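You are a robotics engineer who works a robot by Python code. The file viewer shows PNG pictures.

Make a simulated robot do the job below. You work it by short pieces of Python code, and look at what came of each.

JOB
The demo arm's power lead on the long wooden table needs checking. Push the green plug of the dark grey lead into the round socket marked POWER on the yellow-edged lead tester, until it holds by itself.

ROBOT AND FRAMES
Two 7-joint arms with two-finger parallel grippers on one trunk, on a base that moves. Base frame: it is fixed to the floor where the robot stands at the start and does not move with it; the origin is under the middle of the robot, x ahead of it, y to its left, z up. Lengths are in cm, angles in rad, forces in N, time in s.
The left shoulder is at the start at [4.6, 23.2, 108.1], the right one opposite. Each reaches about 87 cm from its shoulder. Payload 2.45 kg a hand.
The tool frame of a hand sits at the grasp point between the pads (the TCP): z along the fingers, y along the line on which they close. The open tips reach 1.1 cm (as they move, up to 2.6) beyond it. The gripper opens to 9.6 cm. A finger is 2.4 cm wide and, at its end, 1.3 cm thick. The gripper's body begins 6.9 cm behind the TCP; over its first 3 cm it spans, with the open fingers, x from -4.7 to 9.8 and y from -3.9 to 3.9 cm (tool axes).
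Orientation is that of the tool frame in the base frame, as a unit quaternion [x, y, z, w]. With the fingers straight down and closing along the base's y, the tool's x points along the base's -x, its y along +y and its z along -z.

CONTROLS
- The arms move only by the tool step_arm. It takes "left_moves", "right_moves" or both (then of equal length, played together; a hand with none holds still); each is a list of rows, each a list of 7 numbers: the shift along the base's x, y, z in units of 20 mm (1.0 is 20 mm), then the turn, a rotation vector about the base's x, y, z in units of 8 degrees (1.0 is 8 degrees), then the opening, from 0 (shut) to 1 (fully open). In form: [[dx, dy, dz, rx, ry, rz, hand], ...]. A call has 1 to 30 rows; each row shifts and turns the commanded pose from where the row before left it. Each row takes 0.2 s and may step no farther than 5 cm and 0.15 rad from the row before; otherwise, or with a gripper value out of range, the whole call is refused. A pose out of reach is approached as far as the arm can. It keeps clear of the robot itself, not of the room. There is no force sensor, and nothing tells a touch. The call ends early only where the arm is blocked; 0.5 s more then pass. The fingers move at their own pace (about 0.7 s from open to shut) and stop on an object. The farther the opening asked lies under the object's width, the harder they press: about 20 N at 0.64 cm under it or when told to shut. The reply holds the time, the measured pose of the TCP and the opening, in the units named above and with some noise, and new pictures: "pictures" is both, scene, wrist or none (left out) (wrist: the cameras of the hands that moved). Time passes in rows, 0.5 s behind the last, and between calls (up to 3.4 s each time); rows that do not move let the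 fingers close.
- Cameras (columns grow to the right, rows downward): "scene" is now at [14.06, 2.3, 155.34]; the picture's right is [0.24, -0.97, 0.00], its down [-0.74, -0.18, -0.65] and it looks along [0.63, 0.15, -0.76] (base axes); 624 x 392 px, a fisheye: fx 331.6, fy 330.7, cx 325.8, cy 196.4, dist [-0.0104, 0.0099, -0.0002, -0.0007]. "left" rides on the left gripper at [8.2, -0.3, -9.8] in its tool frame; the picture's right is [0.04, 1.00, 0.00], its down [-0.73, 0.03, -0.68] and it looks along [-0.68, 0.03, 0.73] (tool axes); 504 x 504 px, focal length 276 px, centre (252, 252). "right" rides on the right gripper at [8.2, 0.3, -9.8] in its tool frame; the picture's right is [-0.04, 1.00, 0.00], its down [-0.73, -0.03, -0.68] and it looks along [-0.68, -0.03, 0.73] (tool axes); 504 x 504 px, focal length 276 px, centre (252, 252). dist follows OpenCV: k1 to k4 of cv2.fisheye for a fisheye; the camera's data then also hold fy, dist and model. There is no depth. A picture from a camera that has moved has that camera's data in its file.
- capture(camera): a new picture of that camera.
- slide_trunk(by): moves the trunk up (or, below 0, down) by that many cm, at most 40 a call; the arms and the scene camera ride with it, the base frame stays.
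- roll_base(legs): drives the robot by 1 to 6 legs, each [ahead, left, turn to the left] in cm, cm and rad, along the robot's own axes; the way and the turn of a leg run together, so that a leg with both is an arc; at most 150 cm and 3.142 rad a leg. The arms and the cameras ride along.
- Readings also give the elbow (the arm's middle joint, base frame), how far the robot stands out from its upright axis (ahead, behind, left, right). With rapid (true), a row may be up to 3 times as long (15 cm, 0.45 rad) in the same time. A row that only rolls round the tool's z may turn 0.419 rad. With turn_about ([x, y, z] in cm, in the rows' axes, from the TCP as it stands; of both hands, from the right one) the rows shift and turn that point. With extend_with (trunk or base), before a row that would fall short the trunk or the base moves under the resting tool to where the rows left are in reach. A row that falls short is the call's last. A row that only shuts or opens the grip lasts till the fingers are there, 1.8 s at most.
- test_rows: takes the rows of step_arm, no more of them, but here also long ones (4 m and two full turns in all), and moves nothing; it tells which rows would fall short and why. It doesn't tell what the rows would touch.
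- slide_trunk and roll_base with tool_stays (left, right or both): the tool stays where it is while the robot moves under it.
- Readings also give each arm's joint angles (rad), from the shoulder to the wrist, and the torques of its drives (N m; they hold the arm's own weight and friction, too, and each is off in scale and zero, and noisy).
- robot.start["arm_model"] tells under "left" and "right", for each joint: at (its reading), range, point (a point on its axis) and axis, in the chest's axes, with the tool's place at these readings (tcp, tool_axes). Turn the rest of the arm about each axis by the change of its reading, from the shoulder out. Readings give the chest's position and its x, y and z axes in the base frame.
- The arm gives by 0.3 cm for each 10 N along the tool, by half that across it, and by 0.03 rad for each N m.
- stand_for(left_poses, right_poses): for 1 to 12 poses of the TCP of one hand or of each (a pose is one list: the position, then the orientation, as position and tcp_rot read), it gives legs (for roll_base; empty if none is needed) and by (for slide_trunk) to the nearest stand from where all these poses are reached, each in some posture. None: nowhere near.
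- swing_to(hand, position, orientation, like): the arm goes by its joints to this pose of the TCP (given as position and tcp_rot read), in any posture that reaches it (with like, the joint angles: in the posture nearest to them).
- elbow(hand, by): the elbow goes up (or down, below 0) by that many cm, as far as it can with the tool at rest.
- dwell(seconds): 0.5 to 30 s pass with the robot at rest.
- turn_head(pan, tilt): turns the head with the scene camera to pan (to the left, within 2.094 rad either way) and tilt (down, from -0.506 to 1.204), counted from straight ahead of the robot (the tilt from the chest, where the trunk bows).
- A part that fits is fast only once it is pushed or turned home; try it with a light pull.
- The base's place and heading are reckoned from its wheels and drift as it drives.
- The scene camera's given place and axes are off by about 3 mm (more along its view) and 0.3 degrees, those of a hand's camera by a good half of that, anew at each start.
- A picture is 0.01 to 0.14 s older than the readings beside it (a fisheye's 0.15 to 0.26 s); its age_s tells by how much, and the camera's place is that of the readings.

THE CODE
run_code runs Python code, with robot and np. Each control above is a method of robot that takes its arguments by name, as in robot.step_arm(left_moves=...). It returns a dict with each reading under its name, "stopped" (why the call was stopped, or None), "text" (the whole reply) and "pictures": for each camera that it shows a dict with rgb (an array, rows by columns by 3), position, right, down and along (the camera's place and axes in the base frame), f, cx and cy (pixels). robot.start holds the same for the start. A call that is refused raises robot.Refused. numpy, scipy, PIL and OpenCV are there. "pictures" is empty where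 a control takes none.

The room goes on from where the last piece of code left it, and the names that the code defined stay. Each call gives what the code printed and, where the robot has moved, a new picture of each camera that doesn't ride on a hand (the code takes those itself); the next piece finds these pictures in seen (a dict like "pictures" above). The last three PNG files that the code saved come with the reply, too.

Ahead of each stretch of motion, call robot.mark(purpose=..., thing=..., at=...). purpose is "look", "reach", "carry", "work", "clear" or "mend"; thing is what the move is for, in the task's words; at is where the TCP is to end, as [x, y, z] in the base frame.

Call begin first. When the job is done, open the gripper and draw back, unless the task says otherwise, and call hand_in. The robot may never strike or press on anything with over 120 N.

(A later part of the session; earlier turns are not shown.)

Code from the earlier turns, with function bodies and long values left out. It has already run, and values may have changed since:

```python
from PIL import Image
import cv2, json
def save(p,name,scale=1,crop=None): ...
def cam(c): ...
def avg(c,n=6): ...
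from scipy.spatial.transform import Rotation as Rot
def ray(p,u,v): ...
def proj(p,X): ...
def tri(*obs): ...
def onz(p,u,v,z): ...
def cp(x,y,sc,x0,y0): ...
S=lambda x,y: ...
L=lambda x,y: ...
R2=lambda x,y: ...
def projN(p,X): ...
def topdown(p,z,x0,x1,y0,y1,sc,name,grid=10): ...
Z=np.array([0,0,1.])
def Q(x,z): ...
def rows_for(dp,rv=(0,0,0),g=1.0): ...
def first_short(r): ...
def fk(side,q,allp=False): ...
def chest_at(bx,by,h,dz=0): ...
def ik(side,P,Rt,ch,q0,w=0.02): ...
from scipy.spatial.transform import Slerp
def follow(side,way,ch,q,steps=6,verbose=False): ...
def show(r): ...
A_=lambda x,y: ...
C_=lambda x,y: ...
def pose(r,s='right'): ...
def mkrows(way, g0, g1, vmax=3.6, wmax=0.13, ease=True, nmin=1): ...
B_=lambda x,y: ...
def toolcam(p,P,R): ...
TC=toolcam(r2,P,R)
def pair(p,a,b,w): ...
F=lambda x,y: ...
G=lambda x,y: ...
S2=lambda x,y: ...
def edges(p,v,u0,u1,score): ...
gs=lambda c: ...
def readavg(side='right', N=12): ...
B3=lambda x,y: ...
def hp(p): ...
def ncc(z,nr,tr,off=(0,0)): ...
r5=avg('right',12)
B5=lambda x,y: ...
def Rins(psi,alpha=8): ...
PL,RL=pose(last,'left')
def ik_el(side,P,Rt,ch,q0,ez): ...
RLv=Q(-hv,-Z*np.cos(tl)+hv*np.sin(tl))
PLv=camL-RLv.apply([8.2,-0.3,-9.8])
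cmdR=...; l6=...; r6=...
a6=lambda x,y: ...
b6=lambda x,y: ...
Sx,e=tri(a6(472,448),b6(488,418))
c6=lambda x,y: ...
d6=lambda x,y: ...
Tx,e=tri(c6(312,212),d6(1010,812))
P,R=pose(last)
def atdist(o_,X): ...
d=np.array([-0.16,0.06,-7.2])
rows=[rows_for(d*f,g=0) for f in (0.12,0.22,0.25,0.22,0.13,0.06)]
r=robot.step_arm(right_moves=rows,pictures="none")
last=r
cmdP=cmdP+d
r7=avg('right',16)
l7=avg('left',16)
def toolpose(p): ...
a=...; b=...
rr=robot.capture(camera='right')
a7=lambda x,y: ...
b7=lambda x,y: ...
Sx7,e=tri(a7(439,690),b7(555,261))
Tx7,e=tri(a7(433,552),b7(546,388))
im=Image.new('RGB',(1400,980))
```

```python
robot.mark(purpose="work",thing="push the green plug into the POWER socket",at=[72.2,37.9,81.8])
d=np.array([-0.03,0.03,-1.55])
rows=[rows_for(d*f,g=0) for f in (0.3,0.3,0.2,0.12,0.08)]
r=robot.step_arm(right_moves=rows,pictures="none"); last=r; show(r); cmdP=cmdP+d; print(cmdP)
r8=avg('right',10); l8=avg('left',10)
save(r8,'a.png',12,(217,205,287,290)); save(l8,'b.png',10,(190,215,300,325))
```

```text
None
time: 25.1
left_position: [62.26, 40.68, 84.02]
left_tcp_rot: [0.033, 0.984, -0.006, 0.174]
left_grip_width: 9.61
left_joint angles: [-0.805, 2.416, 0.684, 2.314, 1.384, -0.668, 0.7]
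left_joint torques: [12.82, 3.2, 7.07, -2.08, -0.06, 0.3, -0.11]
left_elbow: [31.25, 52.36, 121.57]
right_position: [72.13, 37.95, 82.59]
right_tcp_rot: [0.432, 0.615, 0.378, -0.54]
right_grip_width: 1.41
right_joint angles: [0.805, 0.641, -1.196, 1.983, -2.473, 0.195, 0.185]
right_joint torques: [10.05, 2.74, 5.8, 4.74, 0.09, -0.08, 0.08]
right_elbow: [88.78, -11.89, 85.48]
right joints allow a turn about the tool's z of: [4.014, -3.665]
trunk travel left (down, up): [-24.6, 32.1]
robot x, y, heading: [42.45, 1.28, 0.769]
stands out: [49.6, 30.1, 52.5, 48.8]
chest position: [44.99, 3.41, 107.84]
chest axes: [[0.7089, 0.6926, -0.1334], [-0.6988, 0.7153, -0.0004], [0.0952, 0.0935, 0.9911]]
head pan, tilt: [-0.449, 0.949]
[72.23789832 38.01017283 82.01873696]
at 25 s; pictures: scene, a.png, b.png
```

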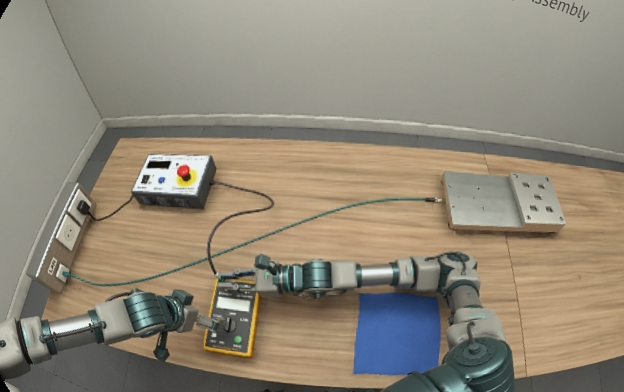

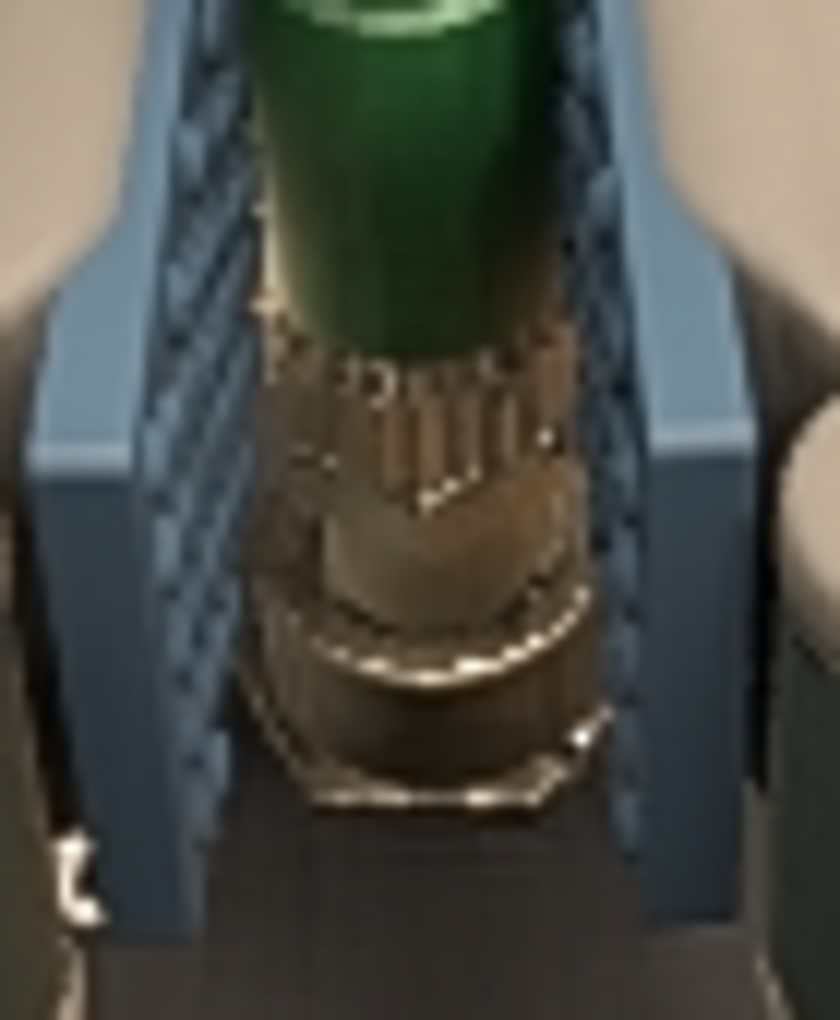

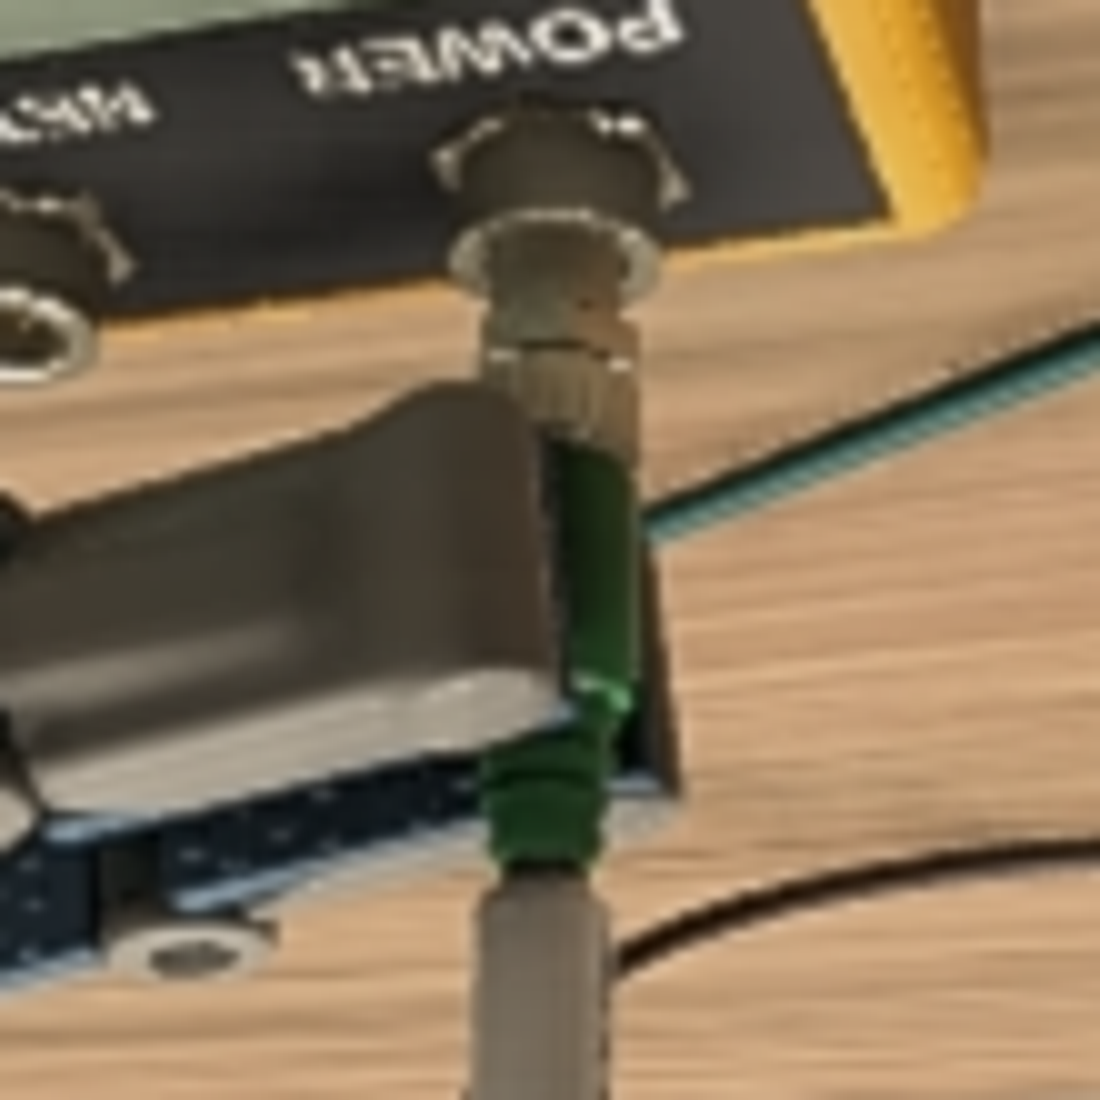

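```python
def rep(r):
    P,R=pose(r); print('P',P,'cmd',cmdP.round(2),'dR deg (tool)',np.degrees((cmdR.inv()*R).as_rotvec()).round(2),'tau',r['right_joint torques'],'w',r['right_grip_width'],r['stopped'],r['right_elbow'])
def views(tag=''):
    global rv,lv
    rv=avg('right',8); lv=avg('left',8)
    im=Image.new('RGB',(1500,850))
    im.paste(Image.fromarray(rv['rgb']).crop((217,205,287,290)).resize((700,850),Image.BICUBIC),(0,0))
    im.paste(Image.fromarray(lv['rgb']).crop((205,215,285,300)).resize((800,850),Image.BICUBIC),(700,0)); im.save('v%s.png'%tag)
rep(last)
d=np.array([0.02,0,-0.4])
r=robot.step_arm(right_moves=[rows_for(d/3,g=0)]*3,pictures="none"); last=r; cmdP=cmdP+d; rep(r); views()
```

```text
P [72.13 37.95 82.59] cmd [72.24 38.01 82.02] dR deg (tool) [-0.08  0.5   0.1 ] tau [10.05, 2.74, 5.8, 4.74, 0.09, -0.08, 0.08] w 1.41 None [88.78, -11.89, 85.48]
P [72.18 37.91 82.34] cmd [72.26 38.01 81.62] dR deg (tool) [ 0.07  0.65 -0.11] tau [9.08, 4.91, 4.41, 3.25, 0.01, 1.16, 0.08] w 1.41 None [88.78, -11.89, 85.48]
at 26 s; pictures: scene, v.png
```

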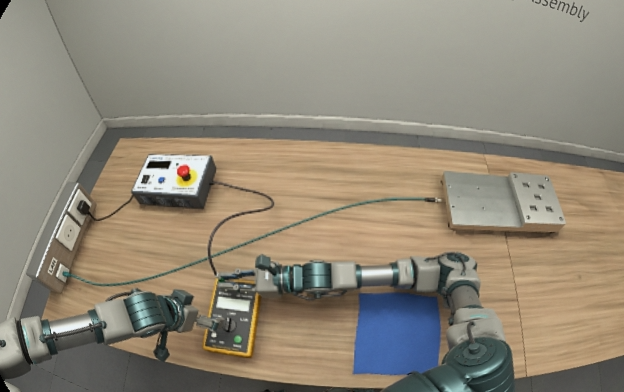

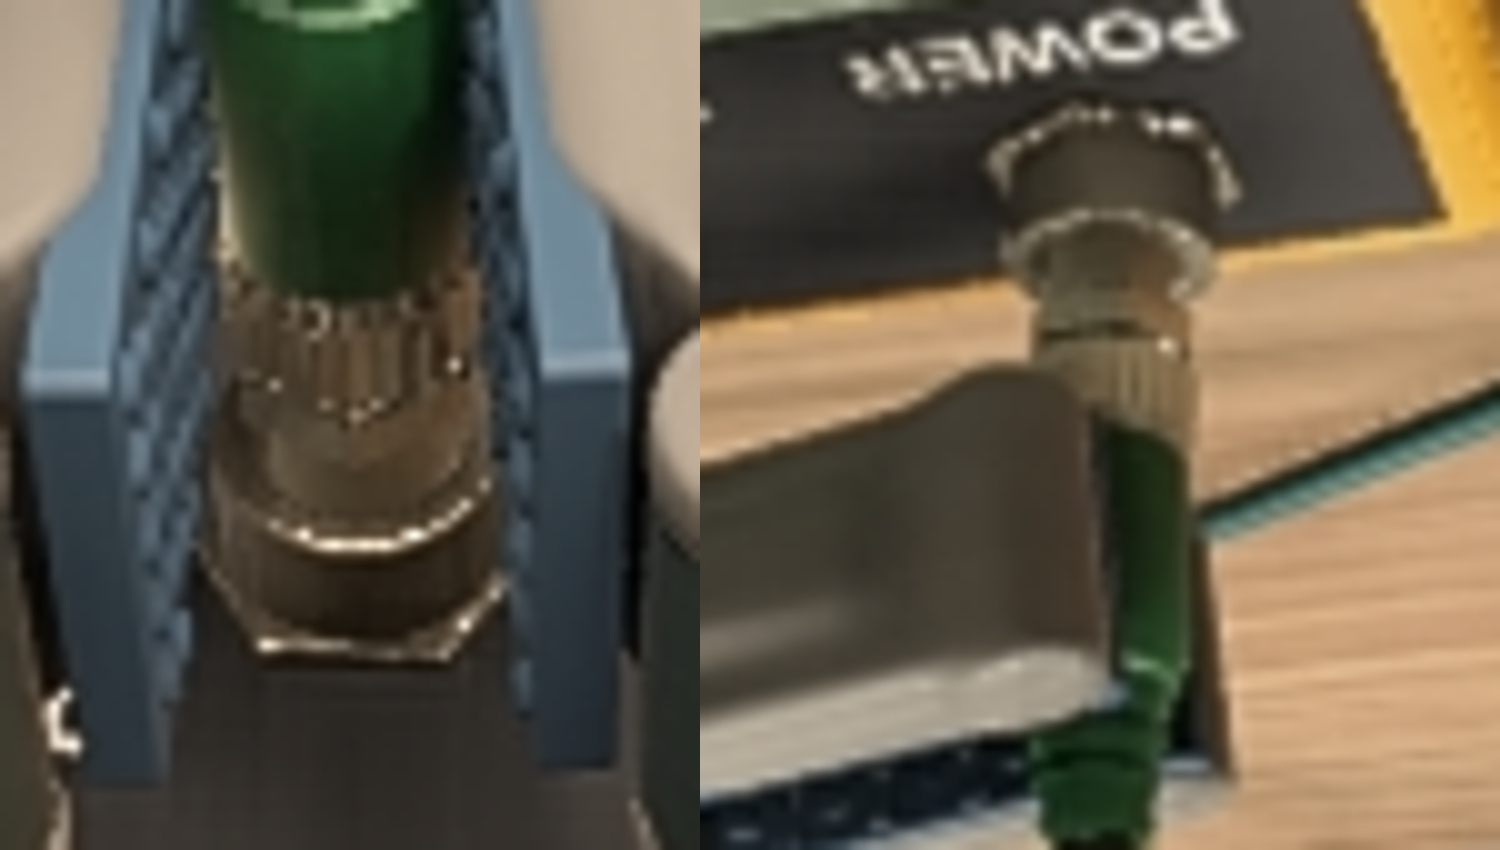

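```python
d=np.array([0.0,0,-0.7])
r=robot.step_arm(right_moves=[rows_for(d/4,g=0)]*4,pictures="none"); last=r; cmdP=cmdP+d; rep(r); views()
```

```text
P [72.09 37.86 81.89] cmd [72.26 38.01 80.92] dR deg (tool) [-0.04  1.12 -0.06] tau [7.65, 4.29, 2.16, 1.57, 0.17, 2.06, 0.04] w 1.41 None [88.74, -11.83, 85.44]
at 27 s; pictures: scene, v.png
```

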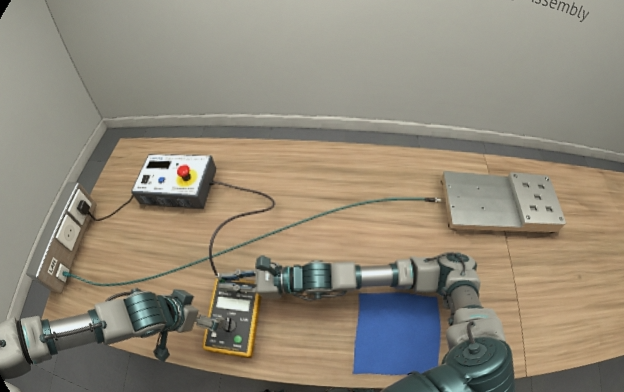

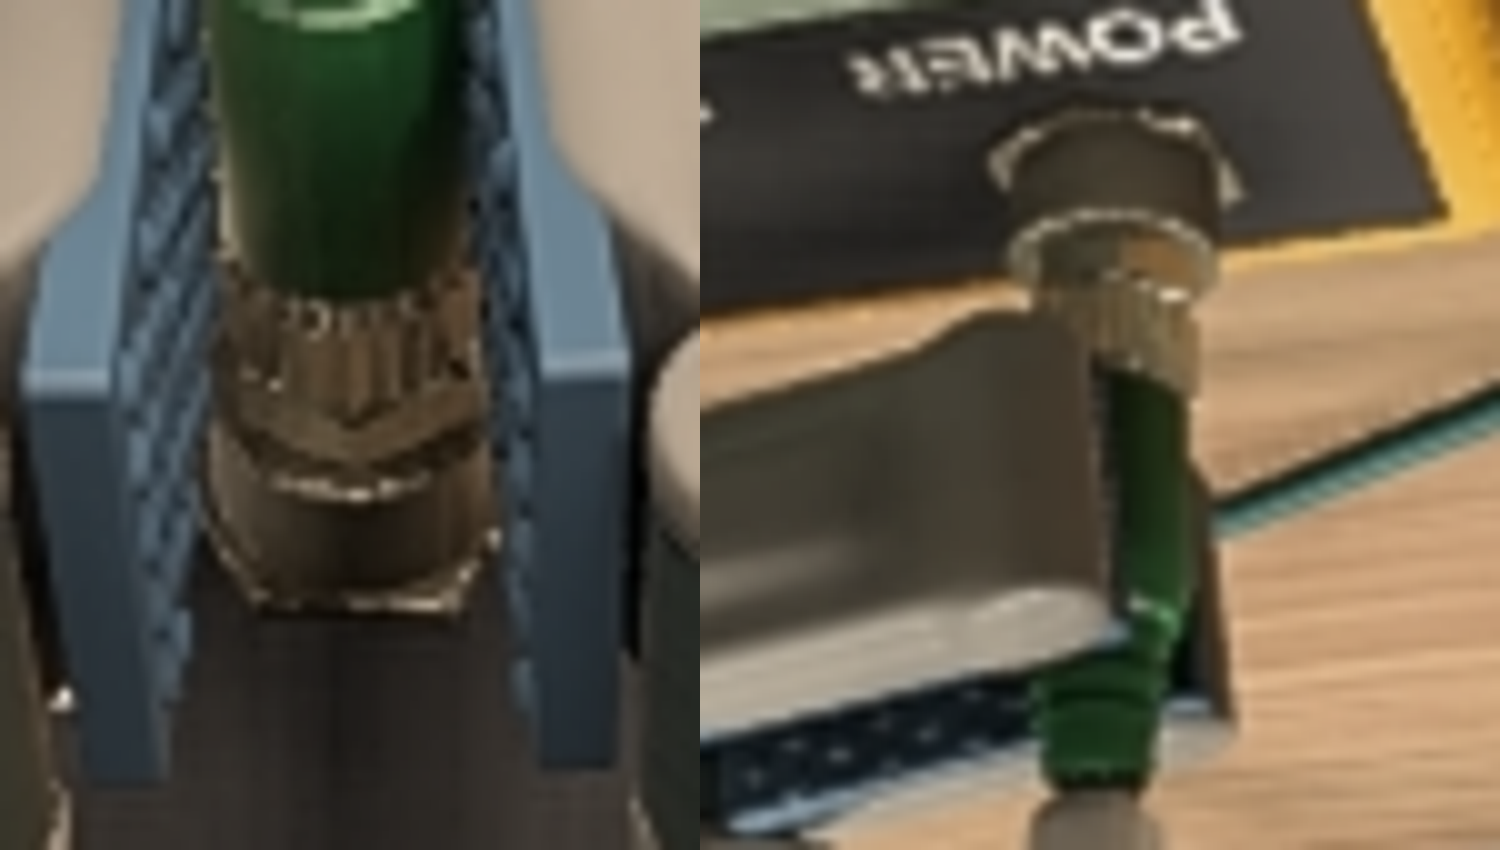

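```python
lprev,rprev=lv,rv
d=np.array([0.0,0,-0.3])
r=robot.step_arm(right_moves=[rows_for(d/2,g=0)]*2,pictures="none"); last=r; cmdP=cmdP+d; rep(r); views()
def shift(a,b,box):
    x0,y0,x1,y1=box
    A=cv2.cvtColor(a['rgb'],cv2.COLOR_RGB2GRAY).astype(np.float32); B=cv2.cvtColor(b['rgb'],cv2.COLOR_RGB2GRAY).astype(np.float32)
    W=np.float32([[1,0,x0],[0,1,y0]])
    cc,W=cv2.findTransformECC(A[y0:y1,x0:x1].copy(),B,W,cv2.MOTION_TRANSLATION,(3,100,1e-5),None,1)
    return (W[:,2]-[x0,y0]).round(2),round(cc,3)
print('plug relief',shift(lprev,lv,(236,281,254,298)),'tester',shift(lprev,lv,(215,212,262,226)),'socket in r',shift(rprev,rv,(240,251,264,270)),'plug in r',shift(rprev,rv,(240,180,260,212)))
```

```text
P [72.09 37.84 81.87] cmd [72.26 38.01 80.62] dR deg (tool) [ 0.06  1.32 -0.22] tau [4.38, 6.64, 0.6, -0.69, 0.14, 3.17, -0.01] w 1.41 None [88.74, -11.83, 85.44]
plug relief (array([-0.12, -0.34]), 0.989) tester (array([ 0.25, -0.23]), 0.965) socket in r (array([ 0.24, -0.25]), 0.908) plug in r (array([-0.02, -0.01]), 0.994)
at 28 s; pictures: scene, v.png
```

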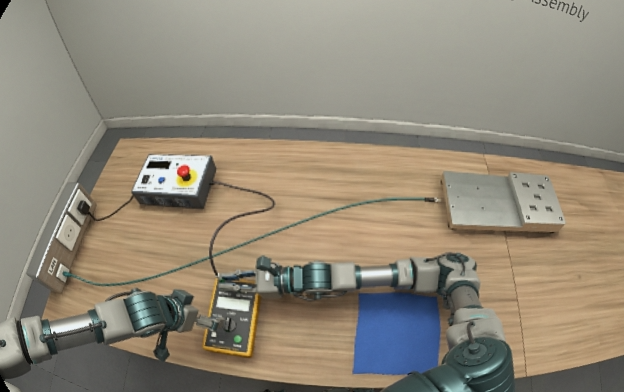

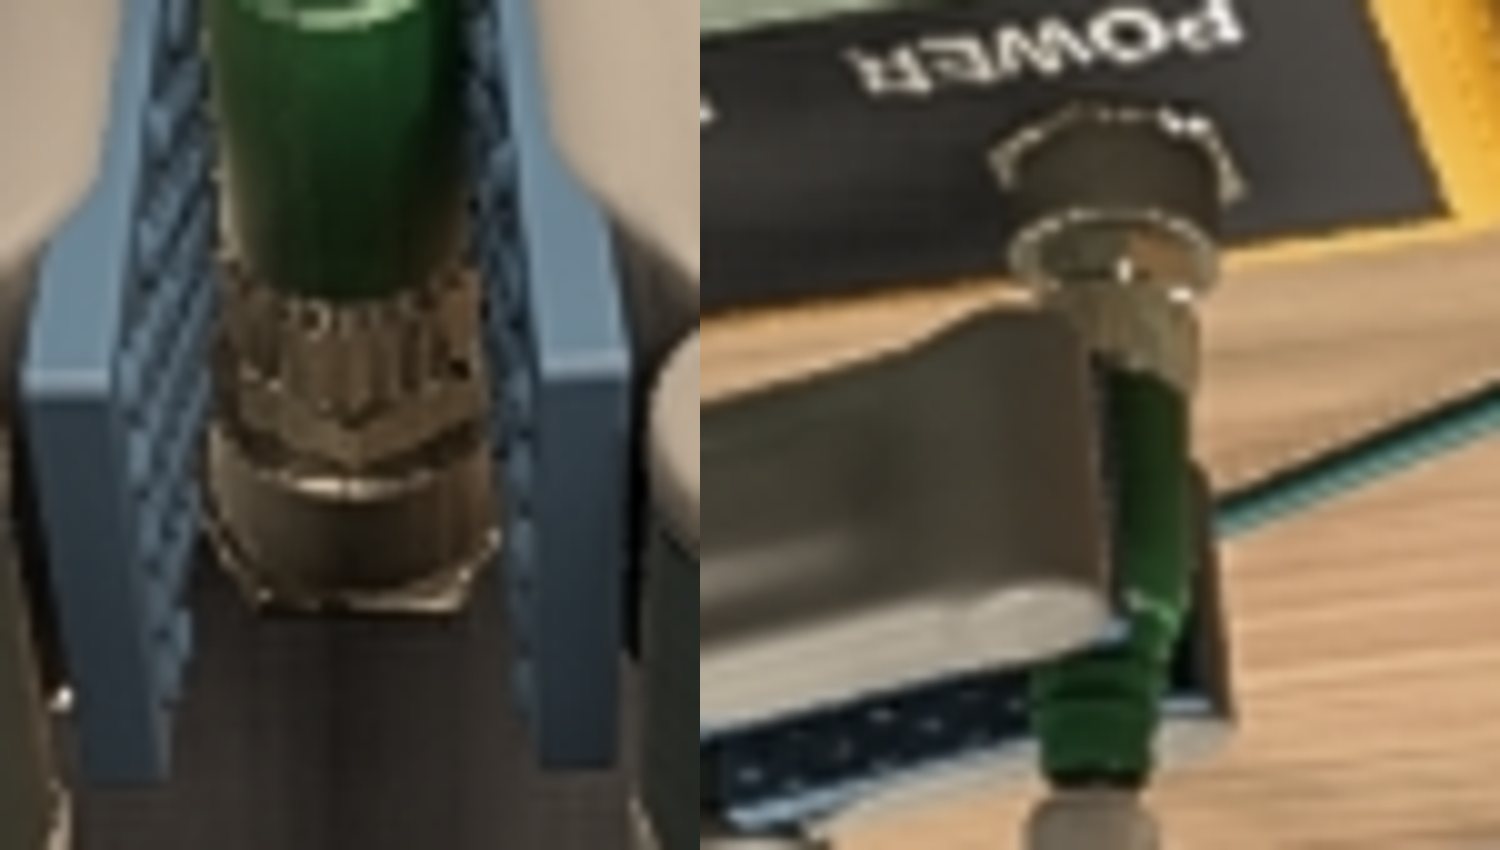

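```python
lhome,rhome=lv,rv
robot.mark(purpose="work",thing="try the green plug in the POWER socket with a light pull",at=[72.1,37.9,82.1])
d=np.array([-0.1,-0.08,1.45])
r=robot.step_arm(right_moves=[rows_for(d*f,g=0) for f in (0.4,0.3,0.2,0.1)],pictures="none"); last=r; cmdP=cmdP+d; rep(r); views()
print('plug relief',shift(lhome,lv,(236,281,254,298)),'tester',shift(lhome,lv,(215,212,262,226)),'socket in r',shift(rhome,rv,(240,251,264,270)),'plug in r',shift(rhome,rv,(240,180,260,212)))
```

```text
P [72.25 37.88 82.14] cmd [72.16 37.93 82.07] dR deg (tool) [-0.13 -0.51 -0.01] tau [14.51, 0.24, 9.25, 9.81, -0.09, -2.04, 0.16] w 1.41 None [88.34, -12.02, 85.38]
plug relief (array([-1.26,  1.93]), 0.984) tester (array([0.96, 0.83]), 0.677) socket in r (array([-0.36,  0.46]), 0.849) plug in r (array([0.03, 0.01]), 0.994)
at 29 s; pictures: scene, v.png
```

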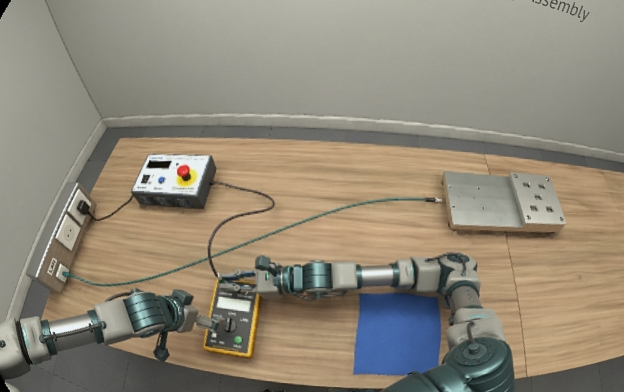

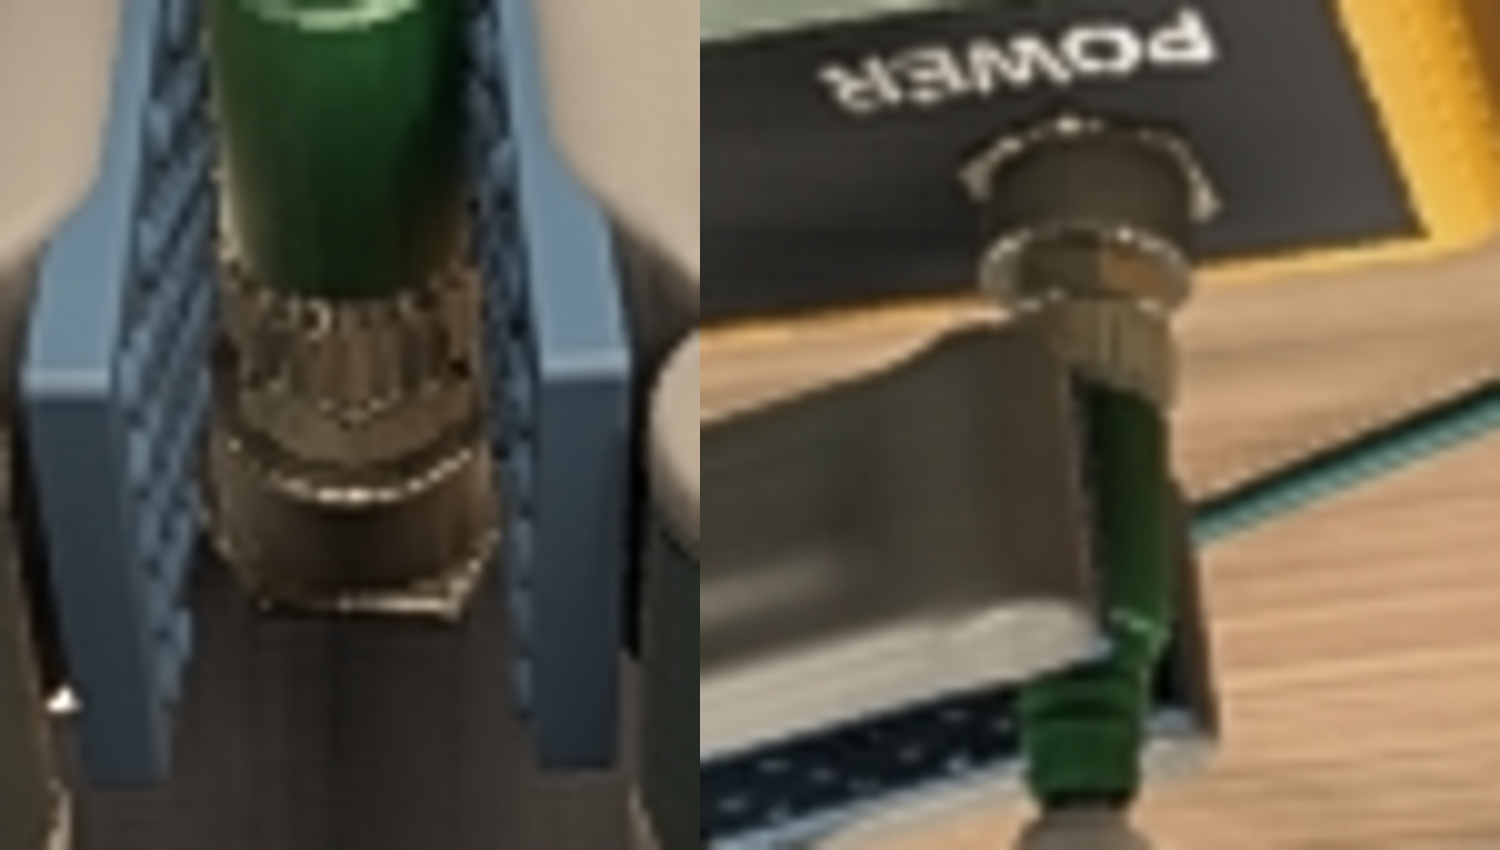

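```python
h=np.array([np.cos(np.radians(110)),np.sin(np.radians(110)),0])
d=np.array([0.03,0.03,-0.6])
r=robot.step_arm(right_moves=[rows_for(d/2,g=0)]*2,pictures="none"); cmdP=cmdP+d; rep(r)
Pend=cmdP-13*h+11*Z
robot.mark(purpose="clear",thing="green plug in the POWER socket",at=list(Pend.round(1)))
rows=[rows_for([0,0,0],g=0.4)]+mkrows([(cmdP,cmdR),(cmdP-4.5*h+1.5*Z,cmdR),(Pend,cmdR)],0.4,1.0,vmax=2.4)
tt=robot.test_rows(right_moves=rows)['text']; print(tt)
if tt.startswith('every row'):
    r=robot.step_arm(right_moves=rows,pictures="none"); last=r; cmdP=Pend; rep(r)
    lv=avg('left',10); rv=avg('right',6)
    save(lv,'a.png',10,(205,205,295,325)); save(rv,'b.png',2)
```

```text
P [72.31 37.81 81.94] cmd [72.19 37.96 81.47] dR deg (tool) [-0.27 -0.05 -0.08] tau [12.71, 1.32, 6.45, 7.25, 0.25, -0.76, 0.15] w 1.41 None [88.34, -12.02, 85.38]
every row is in reach
P [76.54 25.62 92.64] cmd [76.63 25.74 92.47] dR deg (tool) [-0.07 -0.17  0.22] tau [9.97, 5.07, 7.99, 4.74, -0.01, -1.16, 0.17] w 9.6 None [92.63, -24.28, 96.73]
at 33 s; pictures: scene, a.png, b.png
```

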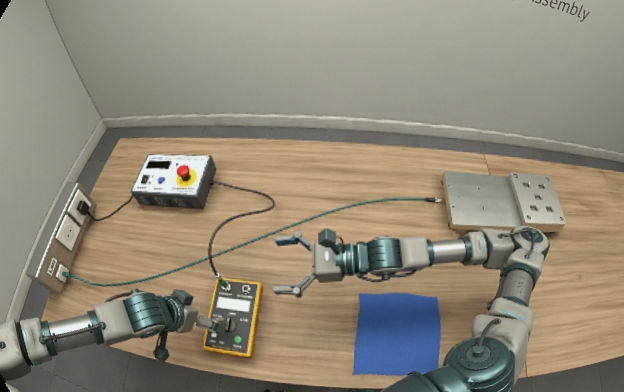

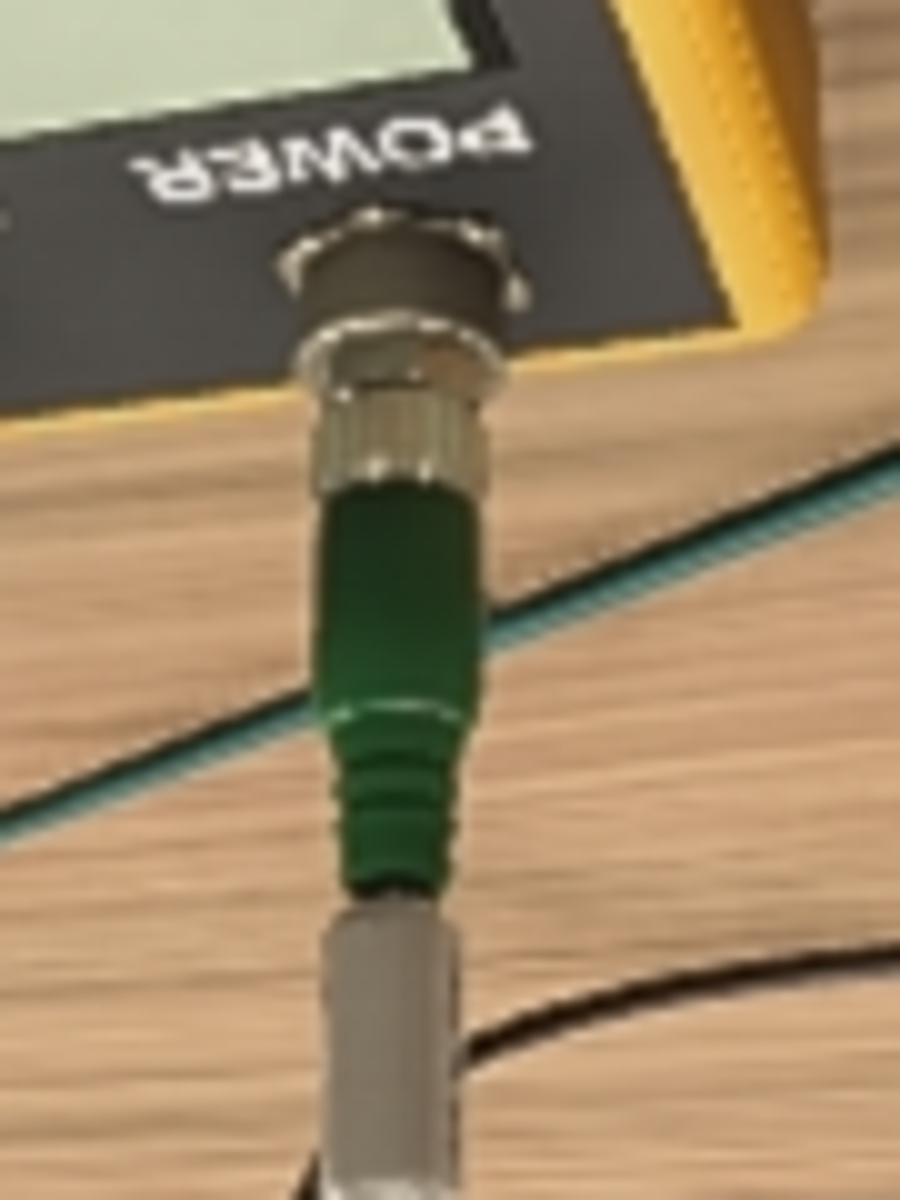

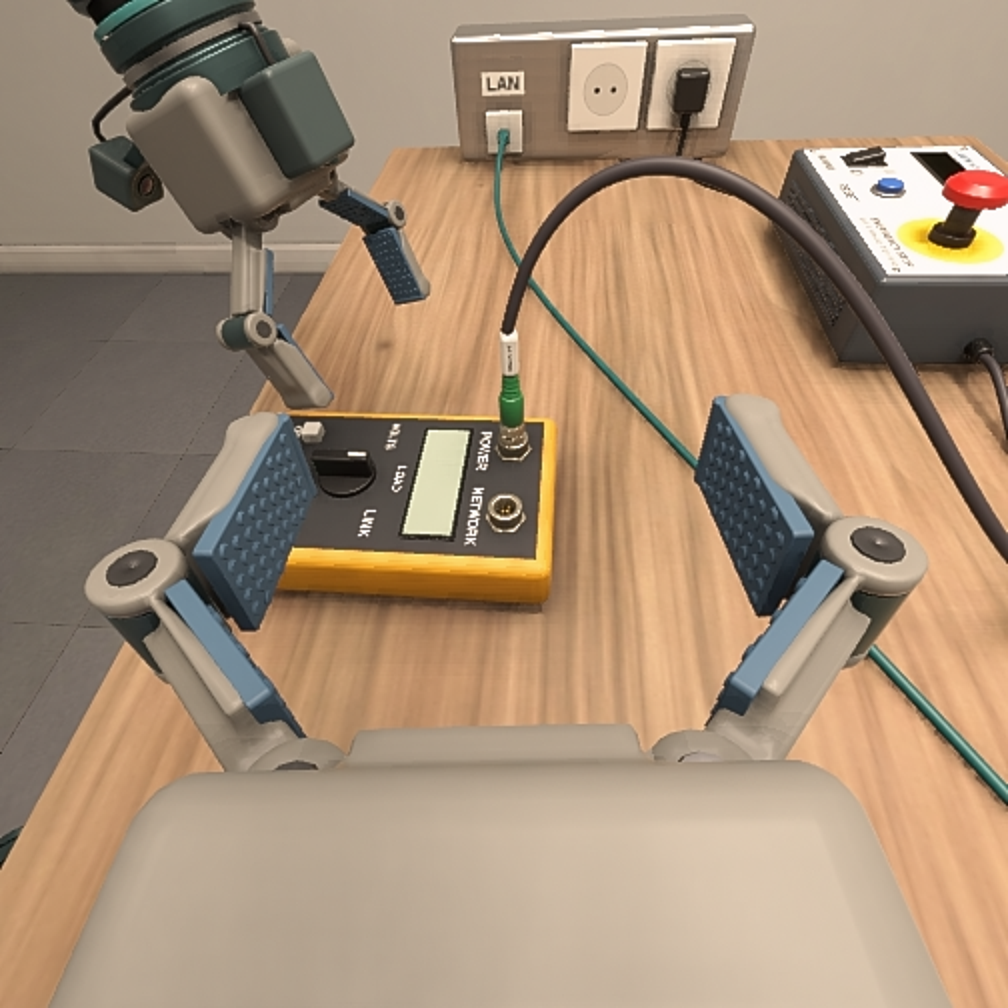

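```python
im=Image.new('RGB',(1280,1120))
for i,p in enumerate((lhome,lv)):
    im.paste(Image.fromarray(p['rgb']).crop((225,220,265,290)).resize((640,1120),Image.BICUBIC),(640*i,0))
im.save('a.png')
print('relief',shift(lhome,lv,(237,286,252,299)),'socket',shift(lhome,lv,(233,224,261,237)),'label',shift(lhome,lv,(215,212,262,226)))
save(rv,'b.png',14,(230,180,280,240))
```

```text
Traceback (most recent call last):
  File "code35", line 6, in <module>
    print('relief',shift(lhome,lv,(237,286,252,299)),'socket',shift(lhome,lv,(233,224,261,237)),'label',shift(lhome,lv,(215,212,262,226)))
                                                              ~~~~~^^^^^^^^^^^^^^^^^^^^^^^^^^^^
  File "code32", line 9, in shift
    cc,W=cv2.findTransformECC(A[y0:y1,x0:x1].copy(),B,W,cv2.MOTION_TRANSLATION,(3,100,1e-5),None,1)
         ~~~~~~~~~~~~~~~~~~~~^^^^^^^^^^^^^^^^^^^^^^^^^^^^^^^^^^^^^^^^^^^^^^^^^^^^^^^^^^^^^^^^^^^^^^
cv2.error: OpenCV(4.12.0) /io/opencv/modules/video/src/ecc.cpp:589: error: (-7:Iterations do not converge) The algorithm stopped before its convergence. The correlation is going to be minimized. Images may be uncorrelated or non-overlapped in function 'findTransformECC'
at 33 s; pictures: a.png
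```

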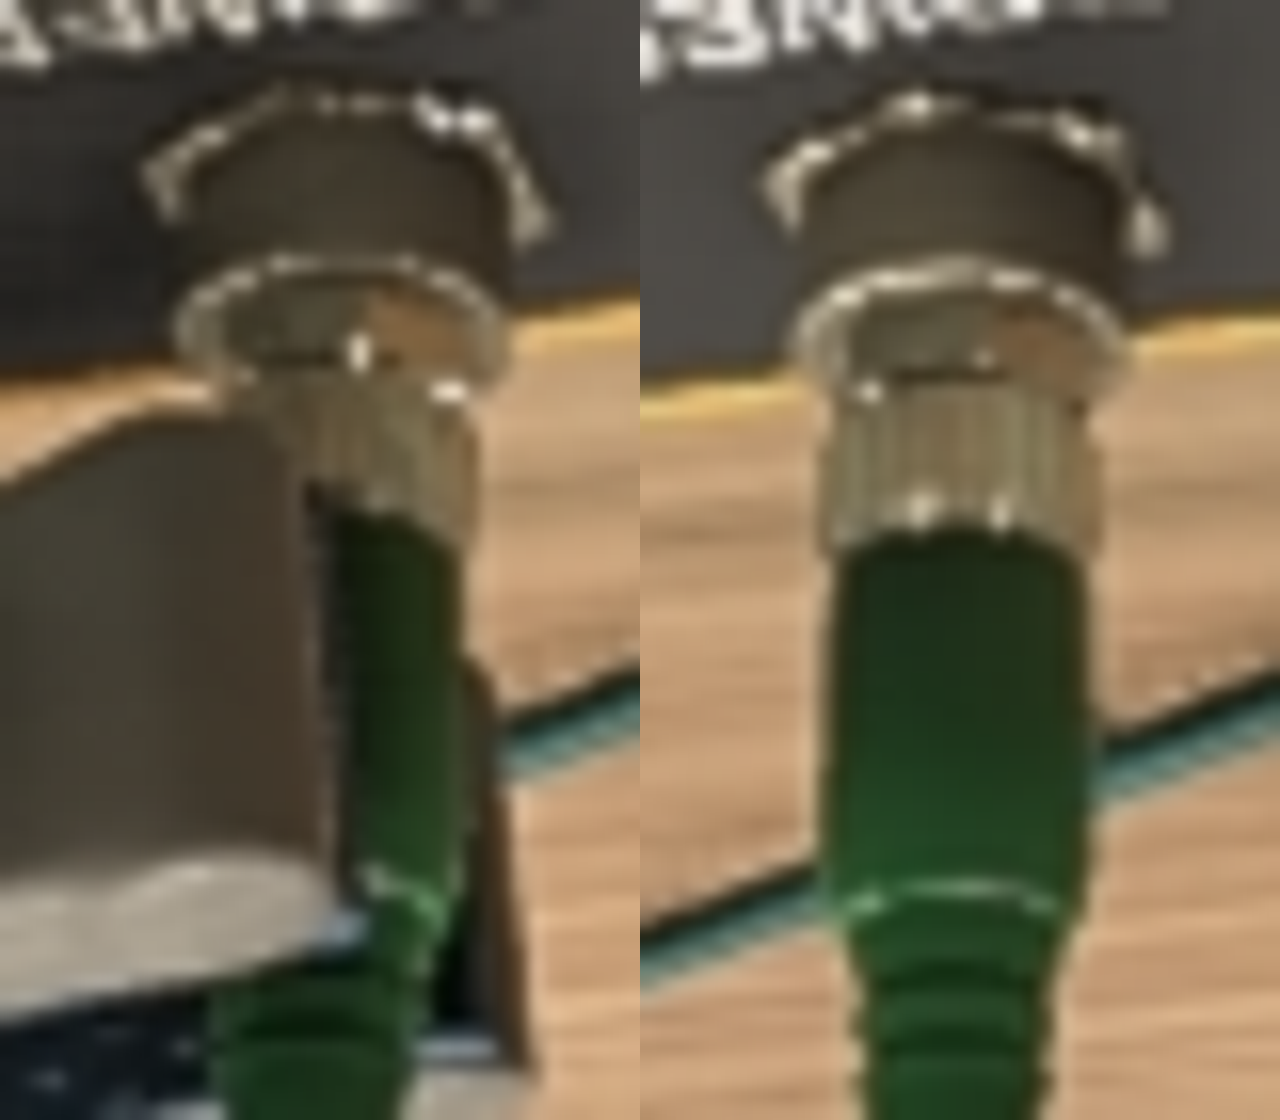

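```python
PLe=np.array([54,53,97.]); RLe=Slerp([0,1],Rot.concatenate([RLv,RL]))(0.3)
rows=mkrows([(PLv,RLv),(PLe,RLe)],1,1,vmax=3.2)
tt=robot.test_rows(left_moves=rows)['text']; print(tt)
if tt.startswith('every row'):
    robot.mark(purpose="clear",thing="lead tester",at=list(PLe))
    r=robot.step_arm(left_moves=rows,pictures="none"); last=r; show(r)
    rv2=avg('right',8); sv=avg('scene',6)
    print(shift(rv,rv2,(246,186,266,232)))
    save(rv2,'a.png',5,(140,150,300,310)); save(sv,'b.png',2.5)
```

```text
every row is in reach
None
time: 35.4
left_position: [53.88, 52.89, 97.01]
left_tcp_rot: [-0.091, 0.988, -0.006, 0.124]
left_grip_width: 9.61
left_joint angles: [-0.391, 2.065, 0.625, 2.115, 1.941, -1.143, 0.199]
left_joint torques: [11.04, 8.92, 8.57, -3.24, 0.04, 0.22, 0.04]
left_elbow: [17.11, 49.94, 121.65]
right_position: [76.49, 25.66, 92.66]
right_tcp_rot: [0.434, 0.619, 0.375, -0.537]
right_grip_width: 9.6
right_joint angles: [0.937, 1.129, -1.162, 2.381, -2.222, 0.162, 0.229]
right_joint torques: [9.85, 5.55, 7.86, 5.38, 0.08, -1.12, 0.05]
right_elbow: [92.63, -24.28, 96.73]
left joints allow a turn about the tool's z of: [3.142, -3.142]
trunk travel left (down, up): [-24.6, 32.1]
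robot x, y, heading: [42.44, 1.27, 0.769]
stands out: [48.8, 30.1, 60.7, 60.0]
chest position: [44.88, 3.34, 107.63]
chest axes: [[0.7088, 0.6925, -0.1342], [-0.6989, 0.7153, -0.0003], [0.0958, 0.094, 0.991]]
head pan, tilt: [-0.449, 0.949]
(array([0.12, 0.59]), 0.932)
at 35 s; pictures: scene, a.png, b.png
```

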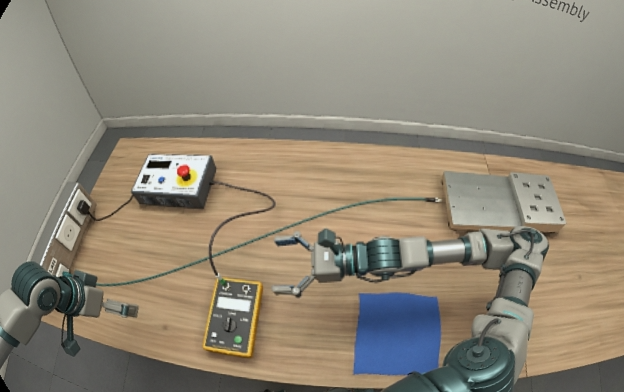

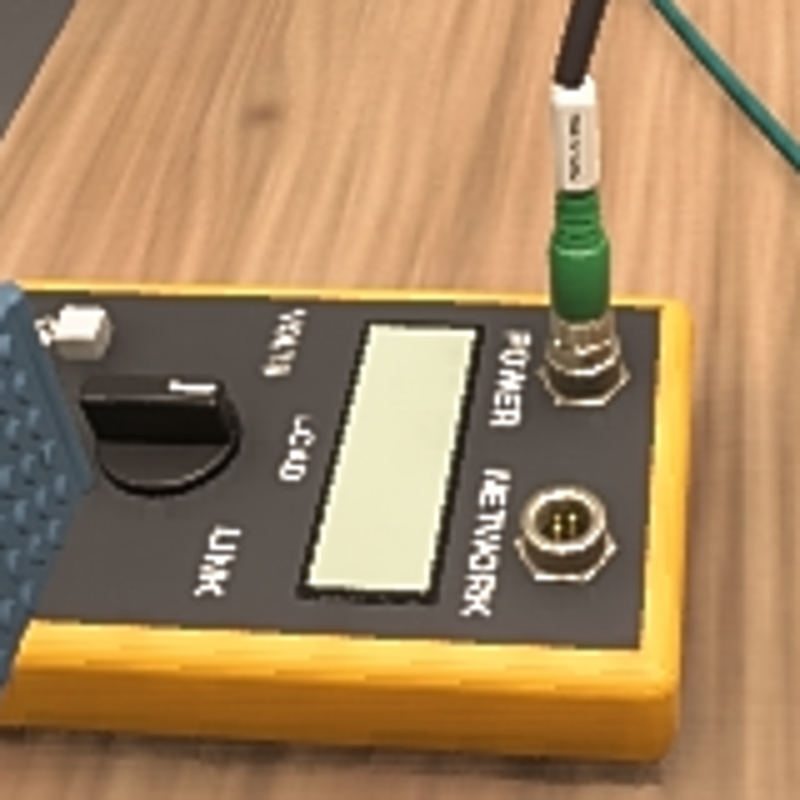

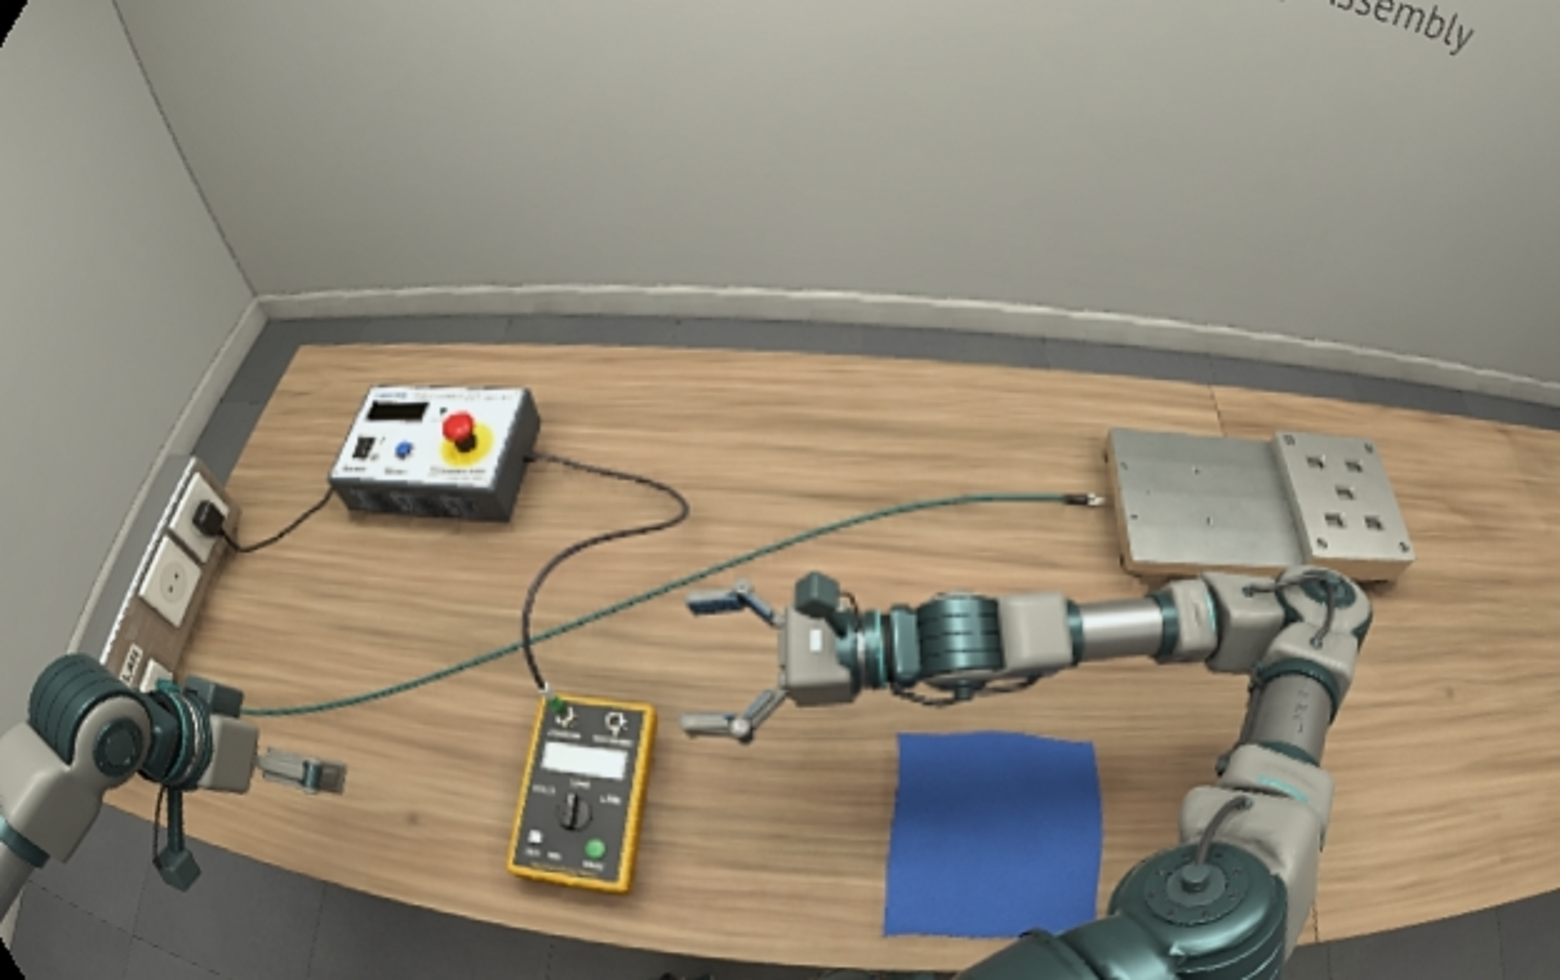

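Request:
hand_in()

```text
Handed in.
```

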